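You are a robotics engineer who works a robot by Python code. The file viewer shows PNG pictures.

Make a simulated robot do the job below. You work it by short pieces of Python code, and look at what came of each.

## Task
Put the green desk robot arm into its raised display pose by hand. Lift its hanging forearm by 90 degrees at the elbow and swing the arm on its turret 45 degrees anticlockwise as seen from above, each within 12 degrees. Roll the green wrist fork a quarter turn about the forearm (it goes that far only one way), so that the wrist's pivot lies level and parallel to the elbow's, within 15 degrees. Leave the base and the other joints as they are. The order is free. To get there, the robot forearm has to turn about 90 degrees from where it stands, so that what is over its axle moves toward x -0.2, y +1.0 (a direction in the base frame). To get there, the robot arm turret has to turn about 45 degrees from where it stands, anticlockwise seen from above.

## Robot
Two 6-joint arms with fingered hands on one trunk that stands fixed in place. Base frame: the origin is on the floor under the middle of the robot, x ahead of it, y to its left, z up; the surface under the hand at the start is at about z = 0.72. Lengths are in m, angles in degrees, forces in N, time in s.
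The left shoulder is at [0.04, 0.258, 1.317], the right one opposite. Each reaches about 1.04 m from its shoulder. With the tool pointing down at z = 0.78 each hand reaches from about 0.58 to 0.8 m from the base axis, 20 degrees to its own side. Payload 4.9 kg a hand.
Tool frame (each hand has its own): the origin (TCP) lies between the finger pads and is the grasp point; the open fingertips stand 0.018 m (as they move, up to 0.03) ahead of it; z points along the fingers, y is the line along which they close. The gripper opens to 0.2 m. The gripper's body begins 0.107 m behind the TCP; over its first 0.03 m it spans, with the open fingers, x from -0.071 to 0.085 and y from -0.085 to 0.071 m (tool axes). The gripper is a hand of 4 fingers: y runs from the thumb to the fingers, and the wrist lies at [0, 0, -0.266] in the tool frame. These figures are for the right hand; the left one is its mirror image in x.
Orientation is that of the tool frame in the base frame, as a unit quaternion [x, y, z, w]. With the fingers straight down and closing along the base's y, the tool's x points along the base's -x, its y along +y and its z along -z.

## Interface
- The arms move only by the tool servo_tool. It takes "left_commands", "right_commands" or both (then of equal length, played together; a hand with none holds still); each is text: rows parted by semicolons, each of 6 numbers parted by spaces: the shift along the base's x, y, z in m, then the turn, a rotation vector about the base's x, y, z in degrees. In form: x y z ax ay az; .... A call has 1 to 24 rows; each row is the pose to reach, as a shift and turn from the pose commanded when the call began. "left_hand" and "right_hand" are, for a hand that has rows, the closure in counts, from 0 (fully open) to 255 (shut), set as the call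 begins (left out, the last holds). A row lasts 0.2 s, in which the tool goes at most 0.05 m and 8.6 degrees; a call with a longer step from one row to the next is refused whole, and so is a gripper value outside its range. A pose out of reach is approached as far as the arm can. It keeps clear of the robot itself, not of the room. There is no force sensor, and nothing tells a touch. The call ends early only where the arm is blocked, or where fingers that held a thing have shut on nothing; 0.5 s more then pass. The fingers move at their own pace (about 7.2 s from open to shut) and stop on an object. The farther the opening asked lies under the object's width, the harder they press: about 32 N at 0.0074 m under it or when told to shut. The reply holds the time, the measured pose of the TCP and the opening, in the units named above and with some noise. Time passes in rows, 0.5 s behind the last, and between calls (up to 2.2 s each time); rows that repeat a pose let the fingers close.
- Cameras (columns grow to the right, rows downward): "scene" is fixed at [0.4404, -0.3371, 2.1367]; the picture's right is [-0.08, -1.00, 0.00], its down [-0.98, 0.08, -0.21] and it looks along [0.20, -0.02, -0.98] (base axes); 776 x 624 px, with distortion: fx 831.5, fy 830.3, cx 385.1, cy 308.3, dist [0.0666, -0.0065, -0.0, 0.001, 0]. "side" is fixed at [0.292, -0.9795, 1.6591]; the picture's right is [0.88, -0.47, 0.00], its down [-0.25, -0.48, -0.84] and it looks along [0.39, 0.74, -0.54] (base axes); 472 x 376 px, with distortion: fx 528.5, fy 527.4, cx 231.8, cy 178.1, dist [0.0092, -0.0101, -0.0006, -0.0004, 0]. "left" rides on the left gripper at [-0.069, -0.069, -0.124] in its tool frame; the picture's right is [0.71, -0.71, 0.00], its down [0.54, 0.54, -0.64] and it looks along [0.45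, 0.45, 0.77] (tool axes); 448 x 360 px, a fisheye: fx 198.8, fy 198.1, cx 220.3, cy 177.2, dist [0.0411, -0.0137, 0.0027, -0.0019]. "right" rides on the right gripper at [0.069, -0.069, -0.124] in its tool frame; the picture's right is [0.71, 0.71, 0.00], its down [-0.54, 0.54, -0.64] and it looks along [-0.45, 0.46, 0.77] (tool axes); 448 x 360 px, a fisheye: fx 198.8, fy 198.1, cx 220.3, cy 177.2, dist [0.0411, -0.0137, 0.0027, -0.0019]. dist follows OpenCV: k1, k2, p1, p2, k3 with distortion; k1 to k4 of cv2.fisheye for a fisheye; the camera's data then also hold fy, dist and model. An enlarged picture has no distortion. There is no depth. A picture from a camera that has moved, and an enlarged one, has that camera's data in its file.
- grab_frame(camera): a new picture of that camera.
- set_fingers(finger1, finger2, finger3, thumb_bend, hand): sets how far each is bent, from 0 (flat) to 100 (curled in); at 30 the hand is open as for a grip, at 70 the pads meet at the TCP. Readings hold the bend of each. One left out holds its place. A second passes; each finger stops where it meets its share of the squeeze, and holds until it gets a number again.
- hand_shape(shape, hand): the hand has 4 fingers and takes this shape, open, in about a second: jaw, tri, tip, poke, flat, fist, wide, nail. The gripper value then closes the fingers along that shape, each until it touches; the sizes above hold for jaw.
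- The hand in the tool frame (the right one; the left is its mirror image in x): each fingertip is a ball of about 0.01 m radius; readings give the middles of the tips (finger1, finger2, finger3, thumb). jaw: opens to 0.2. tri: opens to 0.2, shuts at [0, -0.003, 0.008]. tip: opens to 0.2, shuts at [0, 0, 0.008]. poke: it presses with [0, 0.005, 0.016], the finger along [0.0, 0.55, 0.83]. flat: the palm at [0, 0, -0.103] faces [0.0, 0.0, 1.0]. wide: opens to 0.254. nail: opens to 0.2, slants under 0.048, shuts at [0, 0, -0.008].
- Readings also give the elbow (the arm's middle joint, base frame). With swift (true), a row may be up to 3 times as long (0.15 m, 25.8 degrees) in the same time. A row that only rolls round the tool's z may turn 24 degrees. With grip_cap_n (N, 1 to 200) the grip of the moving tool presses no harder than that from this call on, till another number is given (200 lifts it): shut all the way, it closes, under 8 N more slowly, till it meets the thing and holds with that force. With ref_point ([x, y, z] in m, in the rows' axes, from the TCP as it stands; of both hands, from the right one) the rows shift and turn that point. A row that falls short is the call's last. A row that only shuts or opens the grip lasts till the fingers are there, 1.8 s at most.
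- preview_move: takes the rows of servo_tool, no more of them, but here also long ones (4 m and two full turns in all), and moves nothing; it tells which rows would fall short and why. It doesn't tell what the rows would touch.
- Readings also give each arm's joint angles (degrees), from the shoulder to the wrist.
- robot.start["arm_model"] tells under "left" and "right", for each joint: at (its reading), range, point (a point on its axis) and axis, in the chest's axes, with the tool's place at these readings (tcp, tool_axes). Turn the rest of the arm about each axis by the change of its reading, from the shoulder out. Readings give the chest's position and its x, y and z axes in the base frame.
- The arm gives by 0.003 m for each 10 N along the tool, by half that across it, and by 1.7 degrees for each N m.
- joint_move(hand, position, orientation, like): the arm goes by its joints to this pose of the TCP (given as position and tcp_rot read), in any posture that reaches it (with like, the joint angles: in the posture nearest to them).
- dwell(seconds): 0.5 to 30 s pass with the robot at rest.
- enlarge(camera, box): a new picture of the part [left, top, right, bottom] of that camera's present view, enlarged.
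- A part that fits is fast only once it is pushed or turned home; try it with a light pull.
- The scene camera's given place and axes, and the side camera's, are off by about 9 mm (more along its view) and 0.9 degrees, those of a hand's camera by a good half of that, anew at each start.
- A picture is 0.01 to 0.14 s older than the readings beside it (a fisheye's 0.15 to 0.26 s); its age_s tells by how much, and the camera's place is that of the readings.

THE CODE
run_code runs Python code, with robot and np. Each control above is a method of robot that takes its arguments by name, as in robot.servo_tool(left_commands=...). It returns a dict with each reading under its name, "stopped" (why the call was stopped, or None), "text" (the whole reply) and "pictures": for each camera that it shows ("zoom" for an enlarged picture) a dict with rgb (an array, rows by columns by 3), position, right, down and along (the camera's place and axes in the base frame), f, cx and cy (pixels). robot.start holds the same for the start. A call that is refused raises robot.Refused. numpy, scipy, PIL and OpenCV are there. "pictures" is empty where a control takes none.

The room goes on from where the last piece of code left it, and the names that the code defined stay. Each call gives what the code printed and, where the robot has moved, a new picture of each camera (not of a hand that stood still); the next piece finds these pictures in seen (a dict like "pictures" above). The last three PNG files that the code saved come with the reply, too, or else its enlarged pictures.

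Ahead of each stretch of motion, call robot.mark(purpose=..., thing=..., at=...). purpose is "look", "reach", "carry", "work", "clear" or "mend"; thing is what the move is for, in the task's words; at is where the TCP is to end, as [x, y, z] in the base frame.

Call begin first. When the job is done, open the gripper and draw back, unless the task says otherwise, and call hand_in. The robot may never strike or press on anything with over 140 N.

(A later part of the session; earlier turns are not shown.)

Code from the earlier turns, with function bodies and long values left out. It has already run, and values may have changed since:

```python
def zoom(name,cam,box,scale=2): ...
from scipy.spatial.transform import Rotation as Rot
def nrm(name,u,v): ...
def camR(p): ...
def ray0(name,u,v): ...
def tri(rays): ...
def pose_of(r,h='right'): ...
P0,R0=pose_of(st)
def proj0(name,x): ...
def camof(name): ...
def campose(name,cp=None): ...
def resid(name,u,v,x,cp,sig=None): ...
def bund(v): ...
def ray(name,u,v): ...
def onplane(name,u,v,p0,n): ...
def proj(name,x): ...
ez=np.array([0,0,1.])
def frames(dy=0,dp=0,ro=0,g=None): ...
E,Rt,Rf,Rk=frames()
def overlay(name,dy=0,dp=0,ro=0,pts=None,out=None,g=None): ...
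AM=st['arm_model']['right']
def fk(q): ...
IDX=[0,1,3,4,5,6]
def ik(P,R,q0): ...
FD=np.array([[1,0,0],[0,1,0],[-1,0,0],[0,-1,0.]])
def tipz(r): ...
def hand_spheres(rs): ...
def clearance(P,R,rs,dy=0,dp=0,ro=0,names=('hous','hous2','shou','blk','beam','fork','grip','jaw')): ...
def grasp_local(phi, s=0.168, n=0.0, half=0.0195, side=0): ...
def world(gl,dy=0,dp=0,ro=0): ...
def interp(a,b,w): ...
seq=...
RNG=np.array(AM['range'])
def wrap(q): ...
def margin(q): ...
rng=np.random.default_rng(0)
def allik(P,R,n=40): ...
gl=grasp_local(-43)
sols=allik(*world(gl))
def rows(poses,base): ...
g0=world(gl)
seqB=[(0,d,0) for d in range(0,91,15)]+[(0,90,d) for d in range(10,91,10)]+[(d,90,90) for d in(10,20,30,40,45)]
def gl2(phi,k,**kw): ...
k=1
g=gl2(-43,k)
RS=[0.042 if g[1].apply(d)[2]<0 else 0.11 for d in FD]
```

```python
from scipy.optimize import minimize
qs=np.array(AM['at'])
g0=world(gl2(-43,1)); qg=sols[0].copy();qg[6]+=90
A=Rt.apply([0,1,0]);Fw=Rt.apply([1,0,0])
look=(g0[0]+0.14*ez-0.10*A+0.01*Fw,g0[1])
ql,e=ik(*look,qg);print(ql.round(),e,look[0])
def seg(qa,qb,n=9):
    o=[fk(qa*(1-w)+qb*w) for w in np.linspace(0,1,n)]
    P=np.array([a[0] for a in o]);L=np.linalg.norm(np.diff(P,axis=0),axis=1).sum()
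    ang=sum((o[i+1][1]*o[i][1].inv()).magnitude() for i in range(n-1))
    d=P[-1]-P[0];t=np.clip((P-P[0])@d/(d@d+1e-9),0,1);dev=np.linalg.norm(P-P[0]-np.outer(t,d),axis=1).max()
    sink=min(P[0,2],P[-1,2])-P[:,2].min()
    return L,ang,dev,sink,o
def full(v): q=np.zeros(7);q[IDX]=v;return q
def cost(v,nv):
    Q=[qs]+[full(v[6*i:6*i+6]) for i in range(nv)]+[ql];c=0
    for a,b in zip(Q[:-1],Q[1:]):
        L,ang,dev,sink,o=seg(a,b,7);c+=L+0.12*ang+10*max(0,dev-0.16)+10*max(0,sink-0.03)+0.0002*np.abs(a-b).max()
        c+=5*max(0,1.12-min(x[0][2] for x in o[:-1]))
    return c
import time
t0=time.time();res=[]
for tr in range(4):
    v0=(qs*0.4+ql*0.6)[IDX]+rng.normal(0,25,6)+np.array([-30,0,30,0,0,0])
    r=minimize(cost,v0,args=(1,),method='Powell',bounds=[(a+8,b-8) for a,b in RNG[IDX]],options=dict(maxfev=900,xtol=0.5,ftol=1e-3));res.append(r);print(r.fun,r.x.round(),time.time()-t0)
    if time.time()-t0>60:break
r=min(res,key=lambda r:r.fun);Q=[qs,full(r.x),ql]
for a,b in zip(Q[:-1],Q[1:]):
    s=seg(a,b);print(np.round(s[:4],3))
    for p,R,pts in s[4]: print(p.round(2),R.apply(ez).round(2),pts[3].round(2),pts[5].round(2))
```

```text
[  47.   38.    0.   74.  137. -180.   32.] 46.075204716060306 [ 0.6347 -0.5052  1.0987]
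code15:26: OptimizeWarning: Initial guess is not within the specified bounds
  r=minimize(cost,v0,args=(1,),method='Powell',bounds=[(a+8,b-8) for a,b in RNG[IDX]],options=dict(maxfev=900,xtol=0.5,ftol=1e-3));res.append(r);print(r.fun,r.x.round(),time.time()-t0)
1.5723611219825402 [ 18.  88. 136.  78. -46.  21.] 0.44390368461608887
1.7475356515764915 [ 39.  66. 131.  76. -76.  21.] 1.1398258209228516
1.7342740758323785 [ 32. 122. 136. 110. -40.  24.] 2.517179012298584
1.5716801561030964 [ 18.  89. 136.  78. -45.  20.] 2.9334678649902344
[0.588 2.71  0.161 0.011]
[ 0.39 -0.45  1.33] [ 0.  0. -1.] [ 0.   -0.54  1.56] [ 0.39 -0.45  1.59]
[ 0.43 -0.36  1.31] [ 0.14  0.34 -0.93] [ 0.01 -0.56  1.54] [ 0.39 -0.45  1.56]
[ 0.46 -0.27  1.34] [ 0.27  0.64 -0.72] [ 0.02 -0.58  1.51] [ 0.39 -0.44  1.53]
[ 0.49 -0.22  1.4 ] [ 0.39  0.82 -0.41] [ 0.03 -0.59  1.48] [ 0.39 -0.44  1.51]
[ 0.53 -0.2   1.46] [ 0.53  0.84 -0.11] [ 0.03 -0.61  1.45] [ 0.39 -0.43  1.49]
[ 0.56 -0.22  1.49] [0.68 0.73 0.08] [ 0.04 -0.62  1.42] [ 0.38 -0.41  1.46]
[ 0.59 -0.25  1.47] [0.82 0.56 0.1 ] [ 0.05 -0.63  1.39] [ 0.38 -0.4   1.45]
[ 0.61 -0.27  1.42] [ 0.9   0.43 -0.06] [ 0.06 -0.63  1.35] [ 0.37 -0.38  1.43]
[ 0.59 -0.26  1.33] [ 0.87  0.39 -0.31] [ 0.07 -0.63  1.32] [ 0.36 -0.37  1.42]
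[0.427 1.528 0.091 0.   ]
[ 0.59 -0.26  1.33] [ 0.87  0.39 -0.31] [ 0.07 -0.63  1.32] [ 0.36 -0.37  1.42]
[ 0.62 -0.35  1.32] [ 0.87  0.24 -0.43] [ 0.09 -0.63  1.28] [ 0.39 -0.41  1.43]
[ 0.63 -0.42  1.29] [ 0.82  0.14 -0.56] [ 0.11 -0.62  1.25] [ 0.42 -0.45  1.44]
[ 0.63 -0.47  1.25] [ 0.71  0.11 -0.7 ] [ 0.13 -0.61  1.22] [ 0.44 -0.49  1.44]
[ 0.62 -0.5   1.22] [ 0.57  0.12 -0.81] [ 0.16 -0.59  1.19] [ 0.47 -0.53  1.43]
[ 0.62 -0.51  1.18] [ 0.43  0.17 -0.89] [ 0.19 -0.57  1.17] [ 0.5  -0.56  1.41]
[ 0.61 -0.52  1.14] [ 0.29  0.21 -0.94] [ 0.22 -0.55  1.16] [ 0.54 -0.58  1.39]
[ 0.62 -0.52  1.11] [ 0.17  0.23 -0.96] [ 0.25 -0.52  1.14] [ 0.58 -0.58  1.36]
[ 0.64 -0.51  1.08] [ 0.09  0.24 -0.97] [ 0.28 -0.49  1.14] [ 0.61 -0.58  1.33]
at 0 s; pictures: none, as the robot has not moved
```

```python
def lean(deg): return Rot.from_rotvec(Fw*np.radians(deg))*g0[1]
print(lean(25).apply(ez))
look=(g0[0]+0.135*ez-0.07*A+0.03*Fw,lean(20))
ql,e=ik(*look,qg);print(ql.round(),e,look[0],clearance(*look,[0.11]*4),clearance(*look,[0.065]*4))
res=[]
bnds=[(a+10,b-10) for a,b in RNG[IDX]];bnds[1]=(20,70);bnds[4]=(-140,-42)
def cost1(v):
    q=full(v);L,ang,dev,sink,o=seg(qs,q,9);p,R,_=o[-1]
    return L+0.12*ang+10*max(0,dev-0.17)+10*max(0,sink-0.03)+np.linalg.norm(p-look[0])+0.12*(R*look[1].inv()).magnitude()+5*max(0,1.25-p[2])
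for tr in range(12):
    v0=np.array([rng.uniform(a,b) for a,b in bnds]) if tr else np.array([20,68,130,78,-50,20.])
    r=minimize(cost1,v0,method='SLSQP',bounds=bnds,options=dict(maxiter=200,eps=0.05,ftol=1e-7));res.append(r);print(round(r.fun,3),r.x.round())
r=min(res,key=lambda r:r.fun);qv=full(r.x)
s=seg(qs,qv);print(np.round(s[:4],3))
for p,R,pts in s[4]: print(p.round(2),R.apply(ez).round(2),pts[3].round(2),pts[5].round(2),clearance(p,R,[0.11]*4,names=['hous']))
via=fk(qv)[:2];q=qv
for w in np.linspace(0,1,9):
    P,R=interp(via,look,w);q,e=ik(P,R,q);print(P.round(3),q.round(),round(e,1),clearance(P,R,[0.11]*4,names=['hous']))
```

```text
[ 0.3652  0.2873 -0.8855]
[  44.   42.    0.   77.  108. -139.   -7.] 3.041392179751307e-10 [ 0.6679 -0.5192  1.0937] {'hous': 32, 'hous2': 83, 'shou': 159, 'blk': 60, 'beam': 96, 'fork': 152, 'grip': 190, 'jaw': 204} {'hous': 56, 'hous2': 89, 'shou': 146, 'blk': 69, 'beam': 82, 'fork': 121, 'grip': 166, 'jaw': 183}
1.473 [ 21.  68. 131.  77. -49.  20.]
2.201 [ 86.  29.  40. -61. -46.  -9.]
2.315 [ 82.  25.  83.  13. -63. -58.]
4.017 [138.  53.  40.  62. -65.  50.]
3.147 [ 115.   33.   79.   46. -137. -100.]
1.634 [ 39.  20.  85. -48. -50. -38.]
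1.456 [ 19.  69. 134.  63. -57. -20.]
1.55 [ -19.   58.  109. -104.  -70.  -47.]
4.519 [ 141.   62.   48.  134. -137. -102.]
1.153 [-14.  70. 131. -29. -48.  83.]
1.254 [ -2.  46. 124. -24. -45.  33.]
2.63 [111.  21.  48. -37. -89.  -9.]
[0.47  2.468 0.129 0.021]
[ 0.39 -0.45  1.33] [ 0.  0. -1.] [ 0.   -0.54  1.56] [ 0.39 -0.45  1.59] {'hous': 266}
[ 0.46 -0.41  1.27] [ 0.16  0.17 -0.97] [ 0.03 -0.57  1.53] [ 0.41 -0.46  1.53] {'hous': 175}
[ 0.51 -0.36  1.24] [ 0.32  0.37 -0.87] [ 0.05 -0.59  1.48] [ 0.42 -0.46  1.47] {'hous': 133}
[ 0.55 -0.31  1.23] [ 0.47  0.55 -0.69] [ 0.06 -0.61  1.44] [ 0.43 -0.45  1.41] {'hous': 84}
[ 0.59 -0.27  1.24] [ 0.61  0.65 -0.45] [ 0.07 -0.62  1.39] [ 0.43 -0.45  1.36] {'hous': 36}
[ 0.62 -0.26  1.26] [ 0.74  0.64 -0.19] [ 0.07 -0.63  1.34] [ 0.42 -0.44  1.31] {'hous': 40}
[ 0.64 -0.29  1.27] [0.86 0.51 0.04] [ 0.07 -0.63  1.28] [ 0.41 -0.42  1.26] {'hous': 51}
[ 0.64 -0.33  1.27] [0.95 0.27 0.19] [ 0.06 -0.62  1.23] [ 0.39 -0.4   1.22] {'hous': 44}
[ 0.63 -0.39  1.25] [ 0.97 -0.03  0.23] [ 0.04 -0.61  1.18] [ 0.37 -0.38  1.19] {'hous': 63}
[ 0.63  -0.393  1.25 ] [-14.  70.   0. 131. -29. -48.  83.] 0.0 {'hous': 63}
[ 0.635 -0.409  1.23 ] [-18.  90.   0. 130. -19. -51.  95.] 18.5 {'hous': 38}
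[ 0.64  -0.425  1.211] [-13.  90.   0. 126.  -1. -39.  75.] 35.6 {'hous': 19}
[ 0.644 -0.441  1.191] [ -7.  90.   0. 121.  35. -31.  37.] 40.2 {'hous': 24}
[ 0.649 -0.456  1.172] [ -2.  90.   0. 114.  77. -35.  -1.] 29.0 {'hous': 39}
[ 0.654 -0.472  1.152] [  0.  90.   0. 109. 100. -44. -19.] 6.1 {'hous': 53}
[ 0.659 -0.488  1.133] [ 20.  64.   0. 100. 102. -87. -16.] 0.0 {'hous': 59}
[ 0.663 -0.503  1.113] [  33.   51.    0.   90.  105. -116.  -12.] 0.0 {'hous': 46}
[ 0.668 -0.519  1.094] [  44.   42.    0.   77.  108. -139.   -7.] 0.0 {'hous': 32}
at 0 s; pictures: none, as the robot has not moved
```

```python
HS=hand_spheres([0.11]*4)[::2]
def envclear(p,R,S=HS):
    W=p+R.apply(S[:,:3]);d=[]
    for lo,hi in[([0.645,-0.41,0.7],[0.775,-0.29,1.13]),([0.36,-0.58,0.7],[0.55,-0.33,0.97])]:
        d.append((np.linalg.norm(np.maximum(0,np.maximum(np.array(lo)-W,W-np.array(hi))),axis=1)-S[:,3]).min())
    return min(d)
def bez(a,b,c,n): return [(1-w)**2*a+2*w*(1-w)*b+w*w*c for w in np.linspace(0,1,n)]
def plen(o): return sum(np.linalg.norm(o[i+1][0]-o[i][0])+0.12*(o[i+1][1]*o[i][1].inv()).magnitude() for i in range(len(o)-1))
def cost2(v):
    v=v*30
    q=full(v[:6]);L,ang,dev,sink,o=seg(qs,q,9);p,R,_=o[-1]
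    o2=[fk(x) for x in bez(q,full(v[6:]),ql,9)]
    c=L+0.12*ang+plen(o2)+300*max(0,dev-0.15)**2+300*max(0,sink-0.025)**2+300*max(0,1.28-p[2])**2
    c+=100*sum(max(0,0.1-envclear(x[0],x[1]))**2 for x in o)+100*sum(max(0,0.055-envclear(x[0],x[1]))**2 for x in o2[:-2])
    return c
res=[]
for v0 in([21,68,131,77,-49,20],[-14,70,131,-29,-48,83],[-2,46,124,-24,-45,33],[5,60,130,20,-55,20]):
    v0=np.array(v0,float);v0=np.r_[v0,(v0+ql[IDX])/2]/30
    r=minimize(cost2,v0,method='SLSQP',bounds=np.array(bnds*2)/30,options=dict(maxiter=80,ftol=1e-5));res.append(r);print(round(r.fun,3),(r.x*30).round())
r=min(res,key=lambda r:r.fun);qv=full(r.x[:6]*30);qb=full(r.x[6:]*30)
s=seg(qs,qv);print(np.round(s[:4],3))
for p,R,pts in s[4]+[fk(x) for x in bez(qv,qb,ql,9)]: print(p.round(2),R.apply(ez).round(2),pts[3].round(2),pts[5].round(2),round(envclear(p,R),3))
```

```text
1.237 [ -1.  70. 127.  -9. -42.  62.  27.  70. 134. 111. -74. -15.]
1.258 [ -6.  70.  93. -91. -42. 109.  -2.  70. 134.  63. -42. -29.]
1.246 [ -6.  70. 108. -50. -42. 114.   7.  70. 133.  68. -57. -28.]
1.237 [ -1.  70. 127.  -9. -42.  62.  28.  70. 134. 111. -73. -14.]
[0.496 2.563 0.152 0.026]
[ 0.39 -0.45  1.33] [ 0.  0. -1.] [ 0.   -0.54  1.56] [ 0.39 -0.45  1.59] 0.253
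[ 0.45 -0.4   1.29] [ 0.17  0.21 -0.96] [ 0.02 -0.57  1.53] [ 0.41 -0.46  1.54] 0.18
[ 0.51 -0.35  1.27] [ 0.33  0.43 -0.84] [ 0.04 -0.59  1.49] [ 0.42 -0.47  1.5 ] 0.157
[ 0.55 -0.3   1.28] [ 0.48  0.62 -0.63] [ 0.05 -0.61  1.44] [ 0.42 -0.47  1.45] 0.1
[ 0.59 -0.28  1.31] [ 0.62  0.7  -0.36] [ 0.06 -0.62  1.39] [ 0.43 -0.46  1.4 ] 0.098
[ 0.63 -0.28  1.34] [ 0.75  0.66 -0.09] [ 0.07 -0.63  1.34] [ 0.43 -0.45  1.36] 0.123
[ 0.65 -0.31  1.35] [0.86 0.49 0.11] [ 0.07 -0.63  1.29] [ 0.42 -0.44  1.32] 0.132
[ 0.67 -0.36  1.34] [0.95 0.25 0.21] [ 0.07 -0.62  1.24] [ 0.42 -0.43  1.28] 0.114
[ 0.67 -0.42  1.3 ] [ 0.98 -0.04  0.18] [ 0.07 -0.61  1.19] [ 0.41 -0.41  1.25] 0.092
[ 0.67 -0.42  1.3 ] [ 0.98 -0.04  0.18] [ 0.07 -0.61  1.19] [ 0.41 -0.41  1.25] 0.092
[ 0.68 -0.42  1.3 ] [ 1.   -0.07 -0.  ] [ 0.09 -0.61  1.19] [ 0.41 -0.41  1.3 ] 0.095
[ 0.68 -0.42  1.28] [ 0.98 -0.04 -0.2 ] [ 0.1  -0.6   1.19] [ 0.42 -0.41  1.34] 0.081
[ 0.67 -0.42  1.27] [ 0.93  0.02 -0.38] [ 0.12 -0.6   1.18] [ 0.43 -0.43  1.37] 0.066
[ 0.67 -0.42  1.25] [ 0.85  0.1  -0.52] [ 0.14 -0.59  1.18] [ 0.44 -0.45  1.39] 0.057
[ 0.67 -0.44  1.24] [ 0.75  0.18 -0.64] [ 0.16 -0.58  1.17] [ 0.47 -0.48  1.41] 0.056
[ 0.67 -0.46  1.21] [ 0.63  0.23 -0.74] [ 0.19 -0.56  1.16] [ 0.5  -0.52  1.41] 0.051
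[ 0.67 -0.49  1.16] [ 0.48  0.27 -0.83] [ 0.22 -0.54  1.15] [ 0.54 -0.56  1.38] 0.049
[ 0.67 -0.52  1.09] [ 0.29  0.27 -0.92] [ 0.25 -0.51  1.14] [ 0.59 -0.59  1.34] 0.011
at 0 s; pictures: none, as the robot has not moved
```

```python
bnds[1]=(20,56)
res=[]
for v0 in([5,56,127,-9,-45,62],[-2,46,124,-24,-45,33],[15,56,130,40,-55,20]):
    v0=np.array(v0,float);v0=np.r_[v0,(v0+ql[IDX])/2]/30
    r=minimize(cost2,v0,method='SLSQP',bounds=np.array(bnds*2)/30,options=dict(maxiter=80,ftol=1e-5));res.append(r);print(round(r.fun,3),(r.x*30).round())
r=min(res,key=lambda r:r.fun);qv=full(r.x[:6]*30);qb=full(r.x[6:]*30)
s=seg(qs,qv);print(np.round(s[:4],3))
for p,R,pts in s[4]+[fk(x) for x in bez(qv,qb,ql,9)]: print(p.round(2),R.apply(ez).round(2),pts[3].round(2),pts[5].round(2),round(envclear(p,R),3))
# final approach check
def approach(look,g,n=12):
    zt=g[1].apply(ez);c1=g[0]-0.11*zt;c2=g[0]-0.08*zt;out=[]
    for w in np.linspace(0,1,n+1)[1:]:
        w=1-(1-w)**1.4
        P=(1-w)**3*look[0]+3*w*(1-w)**2*c1+3*w*w*(1-w)*c2+w**3*g[0]
        out.append((P,interp(look,g,min(1,w/0.65))[1]))
    return out
q=ql
for P,R in approach(look,g0):
    q,e=ik(P,R,q);print(P.round(3),q.round(),round(e,1),clearance(P,R,[0.068]*4))
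```

```text
1.327 [   5.   56.  130.    5.  -42.   28.   35.   56.  134.  108. -105.   -3.]
1.314 [  0.  56. 107. -57. -42. 102.   7.  56. 133.  43. -67. -17.]
1.327 [   5.   56.  130.    5.  -42.   29.   35.   56.  134.  108. -105.   -3.]
[0.504 2.562 0.151 0.005]
[ 0.39 -0.45  1.33] [ 0.  0. -1.] [ 0.   -0.54  1.56] [ 0.39 -0.45  1.59] 0.253
[ 0.47 -0.44  1.29] [ 0.23  0.14 -0.96] [ 0.02 -0.57  1.52] [ 0.41 -0.48  1.55] 0.194
[ 0.55 -0.42  1.28] [ 0.45  0.31 -0.84] [ 0.04 -0.6   1.46] [ 0.43 -0.5   1.5 ] 0.175
[ 0.61 -0.4   1.28] [ 0.64  0.44 -0.63] [ 0.06 -0.62  1.41] [ 0.44 -0.52  1.45] 0.115
[ 0.66 -0.4   1.3 ] [ 0.8   0.49 -0.35] [ 0.07 -0.63  1.35] [ 0.45 -0.53  1.39] 0.093
[ 0.7  -0.42  1.32] [ 0.9   0.43 -0.06] [ 0.08 -0.63  1.28] [ 0.46 -0.53  1.33] 0.099
[ 0.72 -0.46  1.33] [0.94 0.27 0.2 ] [ 0.08 -0.62  1.22] [ 0.46 -0.53  1.27] 0.111
[ 0.71 -0.51  1.32] [0.92 0.01 0.38] [ 0.08 -0.6   1.16] [ 0.47 -0.52  1.22] 0.103
[ 0.69 -0.57  1.28] [ 0.83 -0.29  0.47] [ 0.07 -0.57  1.11] [ 0.46 -0.5   1.16] 0.096
[ 0.69 -0.57  1.28] [ 0.83 -0.29  0.47] [ 0.07 -0.57  1.11] [ 0.46 -0.5   1.16] 0.096
[ 0.69 -0.57  1.28] [ 0.85 -0.4   0.34] [ 0.08 -0.57  1.11] [ 0.46 -0.47  1.19] 0.097
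[ 0.69 -0.57  1.26] [ 0.87 -0.47  0.14] [ 0.09 -0.56  1.11] [ 0.46 -0.45  1.22] 0.085
[ 0.7  -0.58  1.22] [ 0.87 -0.48 -0.11] [ 0.11 -0.56  1.11] [ 0.46 -0.45  1.25] 0.066
[ 0.7  -0.57  1.17] [ 0.83 -0.42 -0.37] [ 0.13 -0.55  1.1 ] [ 0.48 -0.46  1.27] 0.057
[ 0.69 -0.56  1.13] [ 0.74 -0.3  -0.61] [ 0.15 -0.55  1.11] [ 0.5  -0.48  1.29] 0.053
[ 0.69 -0.55  1.1 ] [ 0.6  -0.13 -0.79] [ 0.18 -0.54  1.11] [ 0.53 -0.51  1.31] 0.049
[ 0.68 -0.53  1.09] [ 0.45  0.07 -0.89] [ 0.22 -0.52  1.12] [ 0.56 -0.55  1.33] 0.027
[ 0.67 -0.52  1.09] [ 0.29  0.27 -0.92] [ 0.25 -0.51  1.14] [ 0.59 -0.59  1.34] 0.011
[ 0.689 -0.513  1.084] [  49.   37.    0.   70.  104. -145.   -6.] 0.0 {'hous': 52, 'hous2': 79, 'shou': 134, 'blk': 59, 'beam': 70, 'fork': 108, 'grip': 151, 'jaw': 168}
[ 0.704 -0.508  1.074] [  54.   33.    0.   62.   99. -147.   -6.] 0.0 {'hous': 50, 'hous2': 73, 'shou': 124, 'blk': 50, 'beam': 58, 'fork': 94, 'grip': 138, 'jaw': 155}
[ 0.715 -0.503  1.064] [  58.   30.    0.   56.   94. -148.   -8.] 0.0 {'hous': 48, 'hous2': 69, 'shou': 115, 'blk': 41, 'beam': 49, 'fork': 82, 'grip': 127, 'jaw': 144}
[ 0.722 -0.499  1.053] [  62.   27.    0.   49.   88. -147.  -10.] 0.0 {'hous': 45, 'hous2': 67, 'shou': 106, 'blk': 33, 'beam': 42, 'fork': 71, 'grip': 116, 'jaw': 133}
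[ 0.727 -0.496  1.041] [  65.   25.    0.   42.   82. -145.  -13.] 0.0 {'hous': 43, 'hous2': 64, 'shou': 96, 'blk': 28, 'beam': 36, 'fork': 62, 'grip': 106, 'jaw': 123}
[ 0.73  -0.492  1.029] [  68.   24.    0.   35.   76. -142.  -17.] 0.0 {'hous': 40, 'hous2': 61, 'shou': 86, 'blk': 27, 'beam': 30, 'fork': 51, 'grip': 94, 'jaw': 111}
[ 0.732 -0.489  1.016] [  69.   23.    0.   32.   72. -139.  -20.] 0.0 {'hous': 39, 'hous2': 58, 'shou': 74, 'blk': 28, 'beam': 26, 'fork': 41, 'grip': 82, 'jaw': 99}
[ 0.732 -0.486  1.003] [  68.   23.    0.   32.   71. -137.  -21.] 0.0 {'hous': 39, 'hous2': 55, 'shou': 60, 'blk': 27, 'beam': 24, 'fork': 34, 'grip': 70, 'jaw': 87}
[ 0.732 -0.483  0.99 ] [  67.   23.    0.   32.   70. -135.  -23.] 0.0 {'hous': 37, 'hous2': 52, 'shou': 47, 'blk': 28, 'beam': 24, 'fork': 28, 'grip': 59, 'jaw': 75}
[ 0.732 -0.48   0.977] [  66.   22.    0.   32.   69. -133.  -24.] 0.0 {'hous': 39, 'hous2': 51, 'shou': 35, 'blk': 28, 'beam': 24, 'fork': 22, 'grip': 49, 'jaw': 64}
[ 0.731 -0.478  0.966] [  65.   22.    0.   32.   68. -131.  -25.] 0.0 {'hous': 38, 'hous2': 50, 'shou': 25, 'blk': 27, 'beam': 24, 'fork': 19, 'grip': 41, 'jaw': 55}
[ 0.731 -0.477  0.959] [  64.   22.    0.   32.   68. -130.  -25.] 0.0 {'hous': 36, 'hous2': 50, 'shou': 19, 'blk': 26, 'beam': 25, 'fork': 18, 'grip': 36, 'jaw': 49}
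at 0 s; pictures: none, as the robot has not moved
```

```python
via=fk(qv)[:2]
robot.mark(purpose='reach',thing='green wrist fork',at=[float(v) for v in g0[0]])
try:
    r=robot.joint_move(hand='right',position=[float(v) for v in via[0]],orientation=[float(v) for v in via[1].as_quat()],like=[float(v) for v in qv])
    print(r['text']); cmd=via; last=r
except robot.Refused as ex: print('refused',ex)
print(via[0],via[1].as_quat())
```

```text
refused it found no way there; nothing moved
[ 0.6852 -0.5718  1.2836] [0.3516 0.3752 0.3525 0.7819]
at 0 s; pictures: scene, side
```

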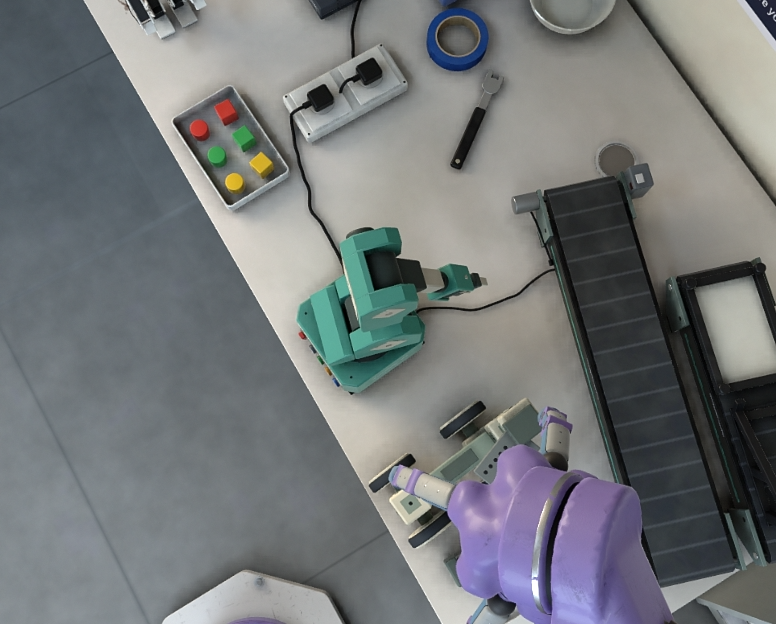

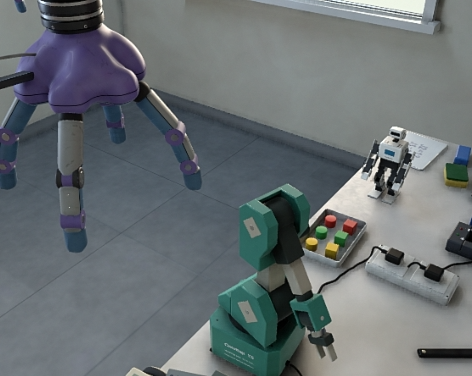

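```python
path=[fk(qs*(1-w)+qv*w)[:2] for w in np.linspace(0,1,21)[1:]]
print(robot.preview_move(right_commands=rows(path,(P0,R0)))['text'])
print([q.round() for q in allik(*via,80)])
qv2=full([-1,70,127,-9,-42,62])
path=[fk(qs*(1-w)+qv2*w)[:2] for w in np.linspace(0,1,21)[1:]]
pr=robot.preview_move(right_commands=rows(path,(P0,R0)));print(pr['text'],pr.keys())
print([q.round() for q in allik(*path[-1],80)])
print(robot.preview_move(right_commands=rows([look],(P0,R0)))['text'])
print([q.round() for q in allik(*look,80)])
```

```text
every row is in reach
right fingertips at the last pose, as now bent (base frame): [[0.743, -0.485, 1.251], [0.661, -0.519, 1.377], [0.641, -0.663, 1.325], [0.724, -0.629, 1.199]]
[array([ -41.,  124.,    0.,  107.,   -4., -103.,  164.]), array([  0.,  56.,   0., 107., -57., -42., 102.]), array([   0.,   56.,    0.,  107.,  102.,   42., -100.]), array([-41., 124.,   0., 107., 112., 103., -80.])]
every row is in reach
right fingertips at the last pose, as now bent (base frame): [[0.692, -0.327, 1.246], [0.663, -0.353, 1.395], [0.664, -0.505, 1.368], [0.693, -0.479, 1.218]] dict_keys(['stopped', 'text', 'every row is in reach', 'right fingertips at the last pose, as now bent (base frame)', 'pictures'])
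[array([-18., 110.,   0., 127., -16., -63., 116.]), array([ -1.,  70.,   0., 127.,  -9., -42.,  62.]), array([-18., 110.,   0., 127., 130.,  63., -98.]), array([  -1.,   70.,    0.,  127.,  149.,   42., -140.])]
every row is in reach
right fingertips at the last pose, as now bent (base frame): [[0.579, -0.457, 1.076], [0.722, -0.43, 1.129], [0.761, -0.576, 1.098], [0.619, -0.604, 1.045]]
[array([-39., 138.,   0.,  77., -27.,  57.,  82.]), array([  44.,   42.,    0.,   77.,  108., -139.,   -7.])]
at 0 s; pictures: scene, side
```

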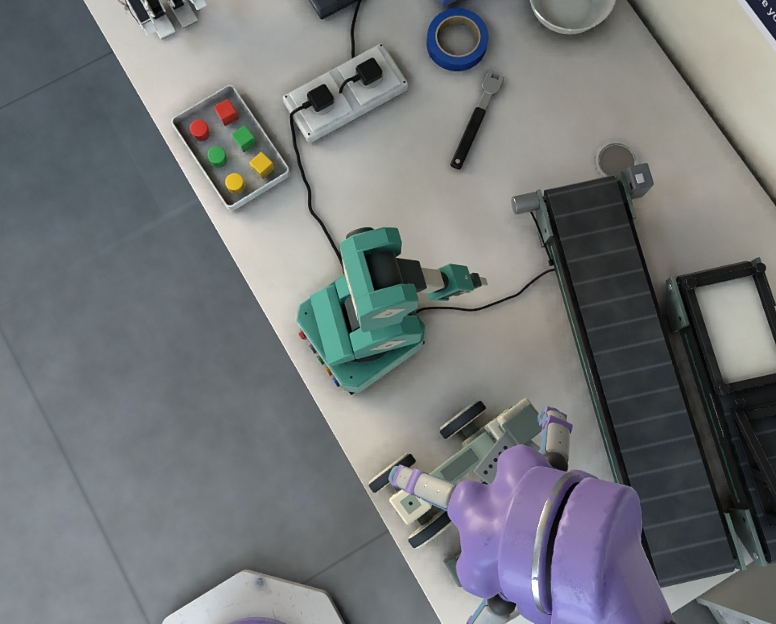

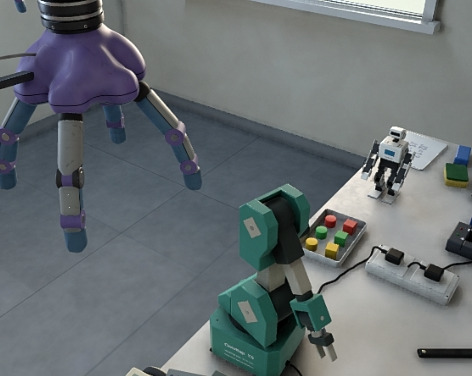

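```python
def jm(q):
    global cmd,last
    v=fk(q)[:2]
    try:
        r=robot.joint_move(hand='right',position=[float(x) for x in v[0]],orientation=[float(x) for x in v[1].as_quat()],like=[float(x) for x in q])
        print(r['text']); cmd=v; last=r; print(v[0],v[1].as_quat()); return True
    except robot.Refused as ex: print('refused',ex); return False
ok=jm(qv2)
```

```text
refused it found no way there; nothing moved
at 0 s; pictures: scene, side
```

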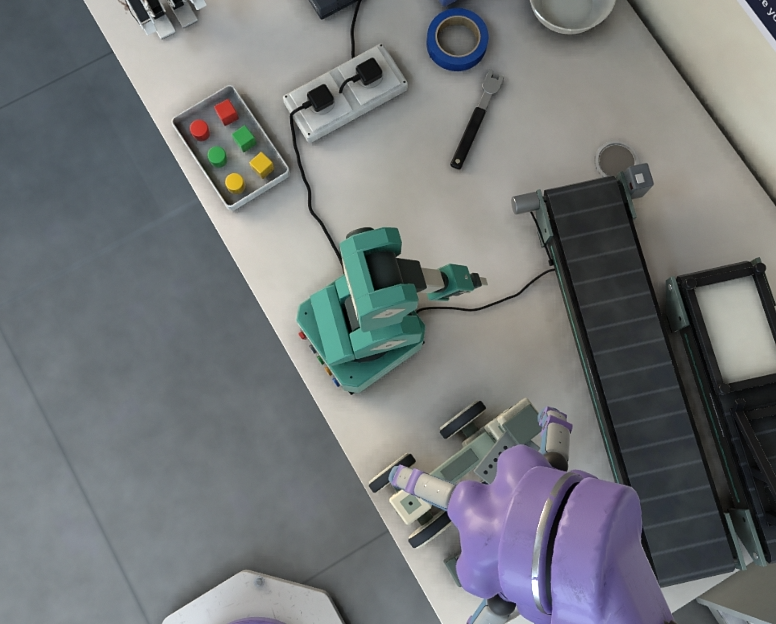

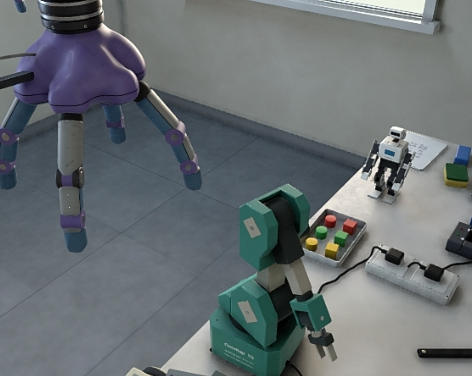

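```python
def prev(path,base=(P0,R0)):
    try: return robot.preview_move(right_commands=rows(path,base))['text'].split('\n')[0]
    except robot.Refused as ex: return 'refused '+str(ex)
pre=approach(look,g0)[5]
for a,b in[(qv,qb),(qv2,full([27,70,134,111,-74,-15]))]:
    path=[fk(qs*(1-w)+a*w)[:2] for w in np.linspace(0,1,14)[1:]]+[fk(x)[:2] for x in bez(a,b,ql,9)[1:]]+[pre,g0]
    print(prev(path))
print(prev([look,pre,g0]))
print([q.round() for q in allik(*g0,80)])
```

```text
right hand would fall short: row 8 (row 8: the arm can't take that pose from this posture; short by 0.019 m and 9.0 degrees; another posture of the arm reaches the last pose)
every row is in reach
right hand would fall short: row 2, 3 (row 2: joint 2 at its end (1 is at the shoulder); short by 0.055 m and 11.0 degrees; another posture of the arm reaches the last pose)
[array([ 64.,  22.,   0.,  32., 153., 130.,  60.]), array([  64.,   22.,    0.,   32.,   68., -130.,  -25.])]
at 0 s; pictures: scene, side
```

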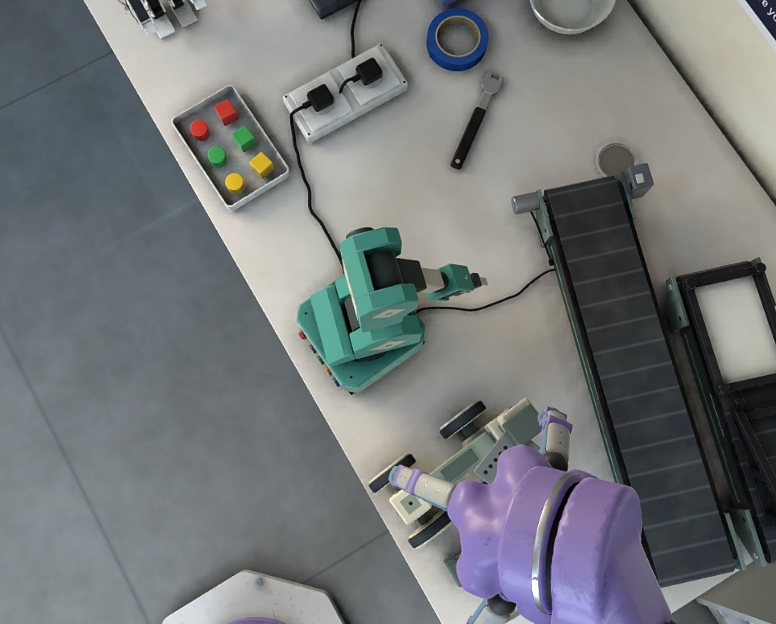

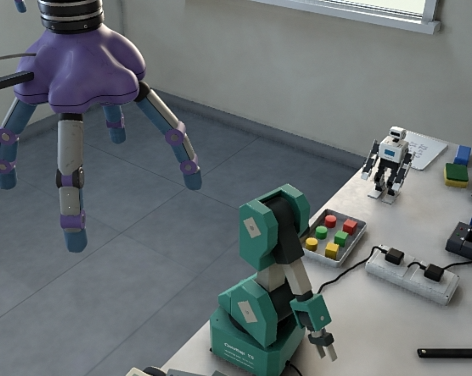

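```python
def resample(dense,n=None,dl=0.04,da=8.0):
    d=[max(np.linalg.norm(b[0]-a[0])/dl,np.degrees((b[1]*a[1].inv()).magnitude())/da) for a,b in zip(dense[:-1],dense[1:])]
    s=np.r_[0,np.cumsum(d)];n=n or int(np.ceil(s[-1]));out=[]
    for t in np.linspace(0,s[-1],n+1)[1:]:
        i=min(np.searchsorted(s,t,side='right')-1,len(d)-1);out.append(interp(dense[i],dense[i+1],(t-s[i])/max(d[i],1e-9)))
    return out
qb2=full([27,70,134,111,-74,-15])
leg2=[fk(x)[:2] for x in bez(qv2,qb2,ql,61)]
tail=[leg2[20],leg2[42],look,g0]
d1=[fk(qs*(1-w)+qv2*w)[:2] for w in np.linspace(0,1,101)]
for n in(18,19,20):
    for off in([0,0,0],[0,0.003,0],[0,-0.003,0],[0,-0.006,0],[0,0,0.004],[0,0,-0.004]):
        path=[(p+np.array(off),R) for p,R in resample(d1,n)]
        print(n,off,prev(path+tail)[:150])
```

```text
18 [0, 0, 0] every row is in reach
18 [0, 0.003, 0] right hand would fall short: row 15 (row 15: the arm can't take that pose from this posture; short by 0.024 m and 8.0 degrees; another posture of the 
18 [0, -0.003, 0] every row is in reach
18 [0, -0.006, 0] right hand would fall short: row 12, 13, 14, 15, 16, 17, 18, 19, 20, 21, 22 (row 12: the arm can't take that pose from this posture; short by 0.017 m 
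18 [0, 0, 0.004] every row is in reach
18 [0, 0, -0.004] every row is in reach
19 [0, 0, 0] right hand would fall short: row 22, 23 (row 22: joint 4 at its end (1 is at the shoulder); short by 0.067 m and 13.0 degrees; another posture of the 
19 [0, 0.003, 0] every row is in reach
19 [0, -0.003, 0] right hand would fall short: row 20 (row 20: the arm can't take that pose from this posture; short by 0.02 m and 19.0 degrees; another posture of the 
19 [0, -0.006, 0] right hand would fall short: row 13, 14, 15, 16, 17, 18, 19, 20, 21, 23 (row 13: the arm can't take that pose from this posture; short by 0.019 m and 
19 [0, 0, 0.004] every row is in reach
19 [0, 0, -0.004] right hand would fall short: row 22, 23 (row 22: joint 4 at its end (1 is at the shoulder); short by 0.067 m and 13.0 degrees; another posture of the 
20 [0, 0, 0] every row is in reach
20 [0, 0.003, 0] every row is in reach
20 [0, -0.003, 0] right hand would fall short: row 16, 17, 18, 19, 20, 21, 22, 23, 24 (row 16: the arm can't take that pose from this posture; short by 0.023 m and 7.0 
20 [0, -0.006, 0] right hand would fall short: row 13, 14, 15, 16, 17, 18, 19, 20, 21, 22, 24 (row 13: the arm can't take that pose from this posture; short by 0.015 m 
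20 [0, 0, 0.004] every row is in reach
20 [0, 0, -0.004] right hand would fall short: row 23, 24 (row 23: joint 4 at its end (1 is at the shoulder); short by 0.066 m and 13.0 degrees; another posture of the
at 0 s; pictures: scene, side
```

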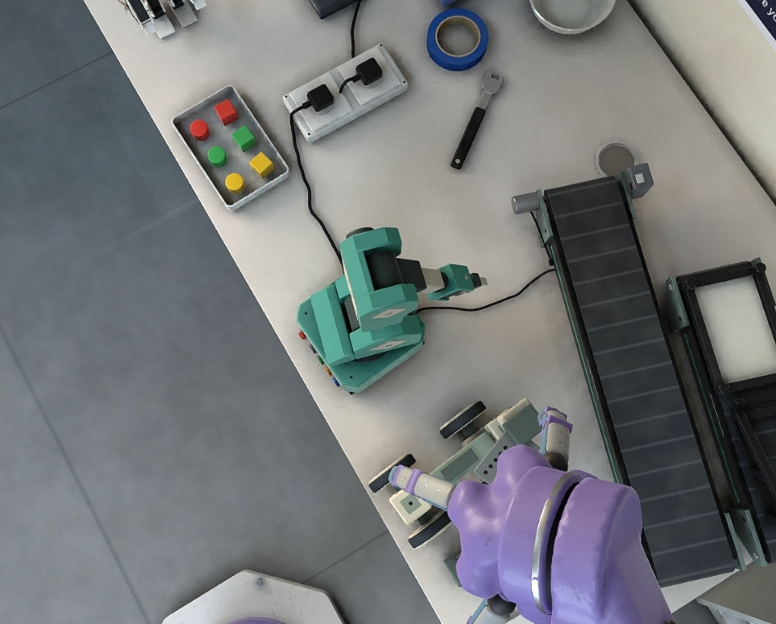

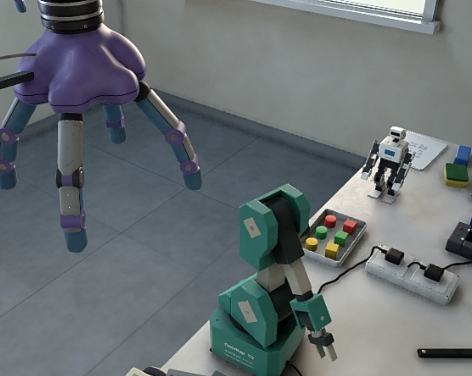

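```python
def segm(qa,qb,n=9):
    L,ang,dev,sink,o=seg(qa,qb,n);W=np.linspace(0,1,n)
    dv=max(np.linalg.norm(x[0]-interp(o[0][:2],o[-1][:2],w)[0]) for x,w in zip(o,W))
    da=max((x[1]*interp(o[0][:2],o[-1][:2],w)[1].inv()).magnitude() for x,w in zip(o,W))
    return L,ang,dv,sink,da,o
def cost3(v,dmax,cl):
    v=v*30
    q=full(v[:6]);L,ang,dev,sink,da,o=segm(qs,q,9);p,R,_=o[-1]
    o2=[fk(x) for x in bez(q,full(v[6:]),ql,9)]
    c=L+0.12*ang+plen(o2)+500*max(0,dev-dmax)**2+500*max(0,sink-0.005)**2+300*max(0,1.32-p[2])**2
    c+=100*sum(max(0,cl-envclear(x[0],x[1]))**2 for x in o)+100*sum(max(0,0.06-envclear(x[0],x[1]))**2 for x in o2[:-2])
    return c
bnds[1]=(20,66);bnds[2]=(20,128);bnds[4]=(-140,-28)
cands=[]
for dmax,cl in[(0.17,0.16),(0.13,0.16),(0.10,0.16),(0.13,0.24)]:
    res=[]
    for v0 in([5,60,120,-9,-35,62],[20,60,125,60,-35,20]):
        v0=np.array(v0,float);v0=np.r_[v0,(v0+ql[IDX])/2]/30
        res.append(minimize(cost3,v0,args=(dmax,cl),method='SLSQP',bounds=np.array(bnds*2)/30,options=dict(maxiter=50,ftol=1e-4)))
    r=min(res,key=lambda r:r.fun);q=full(r.x[:6]*30);cands.append((q,full(r.x[6:]*30)))
    s=segm(qs,q);print(round(r.fun,3),(r.x*30).round(),np.round(s[:5],3),s[5][-1][0],s[5][-1][1].apply(ez))
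```

```text
1.365 [  9.  66. 101. -20. -28.  51.  18.  66. 120.  79. -72. -33.] [0.567 2.605 0.171 0.007 0.822] [ 0.7344 -0.6206  1.3166] [ 0.9397 -0.2393  0.2442]
1.312 [   6.   66.   88. -108.  -28.  101.   -1.   66.  128.   55.  -28.  -52.] [0.447 2.174 0.136 0.007 0.267] [ 0.7161 -0.6472  1.3171] [ 0.8744 -0.0233  0.4847]
1.658 [ 45.  20.  89. -64. -28.  68.  28.  66. 121.  87. -28. -25.] [0.517 3.036 0.107 0.    0.82 ] [ 0.7896 -0.5094  1.5174] [ 0.6459 -0.4148  0.6409]
1.669 [  33.   52.   78. -107.  -28.   89.    5.   66.  127.   58.  -28.  -66.] [0.511 2.569 0.142 0.    0.449] [ 0.7179 -0.7127  1.486 ] [ 0.6263 -0.2532  0.7373]
at 0 s; pictures: none, as the robot has not moved
```

```python
qv3=full([6,66,88,-105,-34,101]);print(np.round(segm(qs,qv3)[:5],3))
ok=jm(qv3)
```

```text
[0.458 2.279 0.146 0.012 0.291]
refused it found no way there; nothing moved
at 0 s; pictures: scene, side
```

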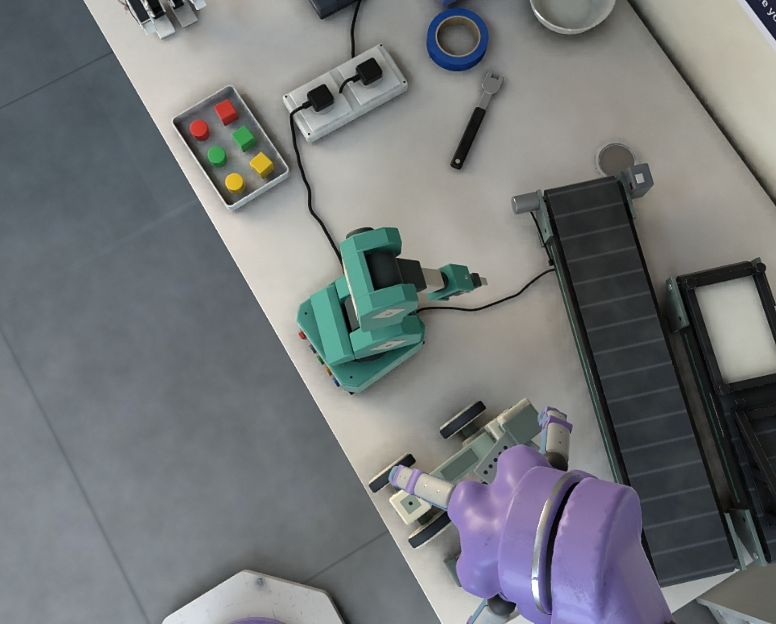

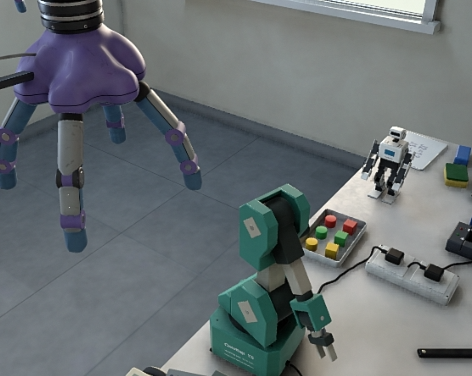

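```python
def cost4(v):
    v=v*30
    q1=full(v[:6]);q2=full(v[6:12]);c=0
    for a,b in((qs,q1),(q1,q2)):
        L,ang,dev,sink,o=seg(a,b,7);p=o[-1][0]
        c+=L+0.12*ang+500*max(0,dev-0.13)**2+500*max(0,sink-0.01)**2+300*max(0,1.30-p[2])**2+100*sum(max(0,0.12-envclear(x[0],x[1]))**2 for x in o)
    o2=[fk(x) for x in bez(q2,full(v[12:]),ql,9)]
    c+=plen(o2)+100*sum(max(0,0.06-envclear(x[0],x[1]))**2 for x in o2[:-2])+0.0005*np.linalg.norm(q1-q2)
    return c
b0=[(a+12,b-12) for a,b in RNG[IDX]];b0[4]=(-140,-32)
b1=list(b0);b1[1]=(104,130);b2=list(b0);b2[1]=(20,72)
res=[]
for v1 in([10,105,125,-10,-35,62],[0,105,100,-90,-35,100],[15,105,130,60,-35,20]):
    v1=np.array(v1,float);v2=v1.copy();v2[1]=70;v2[3]+=20
    r=minimize(cost4,np.r_[v1,v2,(v2+ql[IDX])/2]/30,method='SLSQP',bounds=np.array(b1+b2+b2)/30,options=dict(maxiter=60,ftol=1e-4));res.append(r);print(round(r.fun,3),(r.x*30).round())
r=min(res,key=lambda r:r.fun);qa1,qa2,qa3=[full(r.x[6*i:6*i+6]*30) for i in range(3)]
for o in(seg(qs,qa1)[4],seg(qa1,qa2,5)[4],[fk(x) for x in bez(qa2,qa3,ql,9)]):
    print()
    for p,R,pts in o: print(p.round(2),R.apply(ez).round(2),pts[3].round(2),pts[5].round(2),round(envclear(p,R),3))
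```

```text
1.254 [  2. 130. 127.  28. -32.  80.   9.  72. 129.  26. -47.  33.  32.  71. 124. 115. -75. -19.]
1.266 [ -14.  104.   89. -104.  -32.  152.   -3.   72.  105.  -55.  -32.   75.    7.   72.  129.   72.  -46.  -43.]
1.252 [  4. 130. 129.  32. -32.  75.  13.  72. 132.  38. -58.  30.  34.  63. 120. 117. -98.  -9.]

[ 0.39 -0.45  1.33] [ 0.  0. -1.] [ 0.   -0.54  1.56] [ 0.39 -0.45  1.59] 0.253
[ 0.43 -0.39  1.31] [ 0.14  0.17 -0.98] [ 0.01 -0.54  1.56] [ 0.4  -0.44  1.57] 0.206
[ 0.47 -0.34  1.31] [ 0.27  0.34 -0.9 ] [ 0.02 -0.54  1.56] [ 0.4  -0.43  1.55] 0.203
[ 0.51 -0.29  1.33] [ 0.41  0.49 -0.77] [ 0.03 -0.54  1.56] [ 0.4  -0.42  1.53] 0.177
[ 0.55 -0.26  1.35] [ 0.55  0.58 -0.6 ] [ 0.03 -0.54  1.56] [ 0.41 -0.41  1.51] 0.16
[ 0.59 -0.25  1.38] [ 0.7   0.57 -0.43] [ 0.04 -0.54  1.56] [ 0.4  -0.4   1.49] 0.163
[ 0.62 -0.27  1.39] [ 0.83  0.47 -0.3 ] [ 0.04 -0.54  1.56] [ 0.4  -0.39  1.47] 0.172
[ 0.65 -0.31  1.39] [ 0.93  0.29 -0.23] [ 0.05 -0.54  1.56] [ 0.4  -0.38  1.45] 0.17
[ 0.65 -0.36  1.37] [ 0.97  0.05 -0.23] [ 0.06 -0.54  1.56] [ 0.4  -0.37  1.43] 0.155

[ 0.65 -0.36  1.37] [ 0.97  0.05 -0.23] [ 0.06 -0.54  1.56] [ 0.4  -0.37  1.43] 0.155
[ 0.65 -0.38  1.37] [ 0.99  0.04 -0.16] [ 0.06 -0.59  1.48] [ 0.39 -0.39  1.42] 0.156
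[ 0.65 -0.39  1.36] [ 0.99  0.02 -0.12] [ 0.06 -0.62  1.39] [ 0.39 -0.4   1.39] 0.148
[ 0.65 -0.39  1.35] [ 1.    0.01 -0.09] [ 0.08 -0.63  1.3 ] [ 0.39 -0.39  1.37] 0.134
[ 0.66 -0.38  1.33] [ 1.    0.   -0.09] [ 0.1  -0.61  1.21] [ 0.39 -0.38  1.35] 0.117

[ 0.66 -0.38  1.33] [ 1.    0.   -0.09] [ 0.1  -0.61  1.21] [ 0.39 -0.38  1.35] 0.117
[ 0.66 -0.4   1.31] [ 0.96 -0.   -0.27] [ 0.11 -0.61  1.2 ] [ 0.4  -0.4   1.38] 0.095
[ 0.66 -0.41  1.28] [ 0.9   0.04 -0.43] [ 0.13 -0.6   1.19] [ 0.42 -0.42  1.4 ] 0.079
[ 0.65 -0.42  1.26] [ 0.82  0.1  -0.56] [ 0.14 -0.59  1.18] [ 0.44 -0.45  1.41] 0.073
[ 0.65 -0.43  1.25] [ 0.74  0.16 -0.66] [ 0.16 -0.58  1.17] [ 0.46 -0.48  1.42] 0.072
[ 0.66 -0.45  1.23] [ 0.64  0.22 -0.73] [ 0.19 -0.57  1.16] [ 0.49 -0.51  1.42] 0.068
[ 0.66 -0.47  1.2 ] [ 0.55  0.26 -0.8 ] [ 0.21 -0.55  1.16] [ 0.52 -0.54  1.41] 0.059
[ 0.67 -0.5   1.15] [ 0.43  0.28 -0.86] [ 0.23 -0.53  1.15] [ 0.55 -0.57  1.38] 0.058
[ 0.67 -0.52  1.09] [ 0.29  0.27 -0.92] [ 0.25 -0.51  1.14] [ 0.59 -0.59  1.34] 0.011
at 0 s; pictures: none, as the robot has not moved
```

```python
qa1=full([4,125,127,32,-36,70]);print(np.round(segm(qs,qa1)[:5],3))
ok=jm(qa1)
```

```text
[0.473 2.088 0.16  0.014 0.679]
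clock: 5.0
left_position: [0.3296, 0.3631, 1.3259]
left_tcp_rot: [-0.001, 1.0, 0.0, 0.0]
left_finger_gap: 0.1999
left_shape: jaw
left_bend: [30.0, 30.0, 30.0, 30.0]
left_fingertips: [[-0.1094, -0.0006, 0.0079], [0.0002, 0.1097, 0.0079], [0.11, 0.0, 0.0083], [-0.0006, -0.1101, 0.0078]]
left_joint angles: [24.2, 141.5, 0.0, 125.4, -67.0, 103.1, -101.0]
left_elbow: [-0.0471, 0.4929, 1.5974]
right_position: [0.6644, -0.3895, 1.3863]
right_tcp_rot: [0.293, 0.707, 0.243, 0.596]
right_finger_gap: 0.1998
right_shape: jaw
right_bend: [30.0, 30.0, 30.0, 30.0]
right_fingertips: [[0.1089, -0.0001, 0.0076], [-0.0004, 0.1096, 0.0085], [-0.1083, -0.0001, 0.0076], [-0.0002, -0.1105, 0.0078]]
right_joint angles: [3.9, 124.8, 0.0, 127.1, 31.6, -36.2, 70.4]
right_elbow: [0.0578, -0.5637, 1.5313]
chest position: [0.0004, -0.0004, 1.3162]
chest axes: [[1.0, 0.0, 0.0], [0.0, 1.0, 0.0], [0.0, 0.0, 1.0]]
[ 0.6645 -0.39    1.3876] [0.2926 0.7078 0.2437 0.595 ]
at 5 s; pictures: scene, right, side
```

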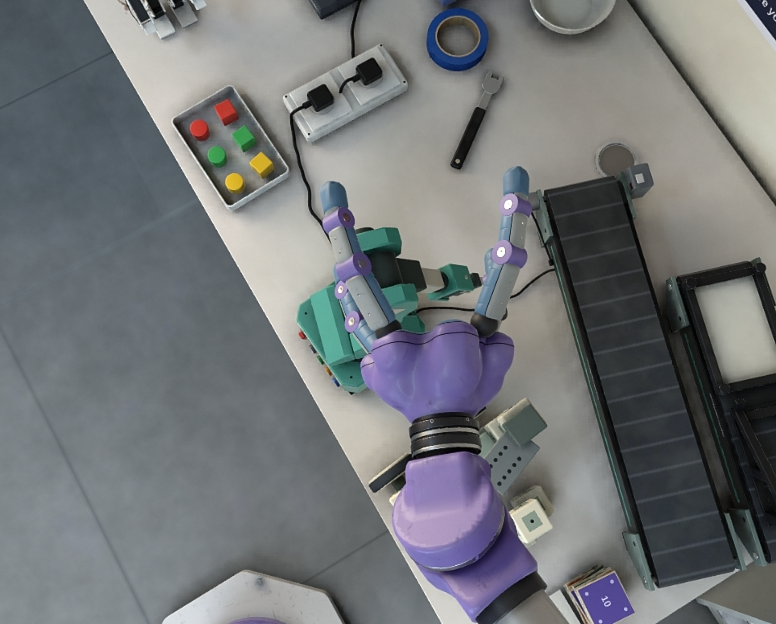

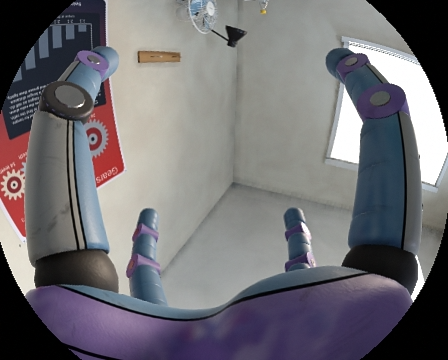

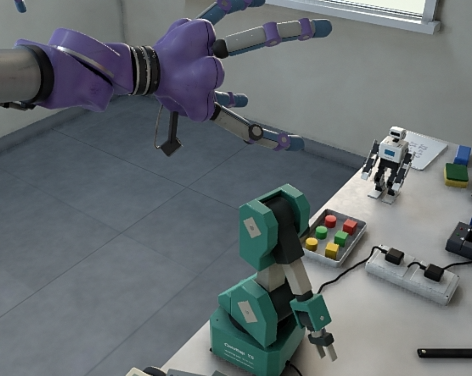

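```python
P1,R1=pose_of(last);tips1=P1+R1.apply(np.array(last['right_fingertips']))
zoom('s8','scene',[305,150,555,350],1.5);zoom('d8','side',[190,0,350,165],2.5)
print(proj('s8',tips1),proj('d8',tips1))
overlay('s8',pts=tips1,out='s8.png');overlay('d8',pts=tips1,out='d8.png')
```

```text
s8 2587.3 249.0 495.2 (628, 776, 3)
d8 1205.0 148.8 406.2 (376, 472, 3)
[[184.4737 558.7659]
 [130.1796 202.016 ]
 [964.4316 148.4307]
 [884.8756 507.3867]] [[431.7676 570.3613]
 [530.12    -6.0408]
 [885.4241 165.5773]
 [742.7251 816.9217]]
at 5 s; pictures: s8.png, d8.png
```

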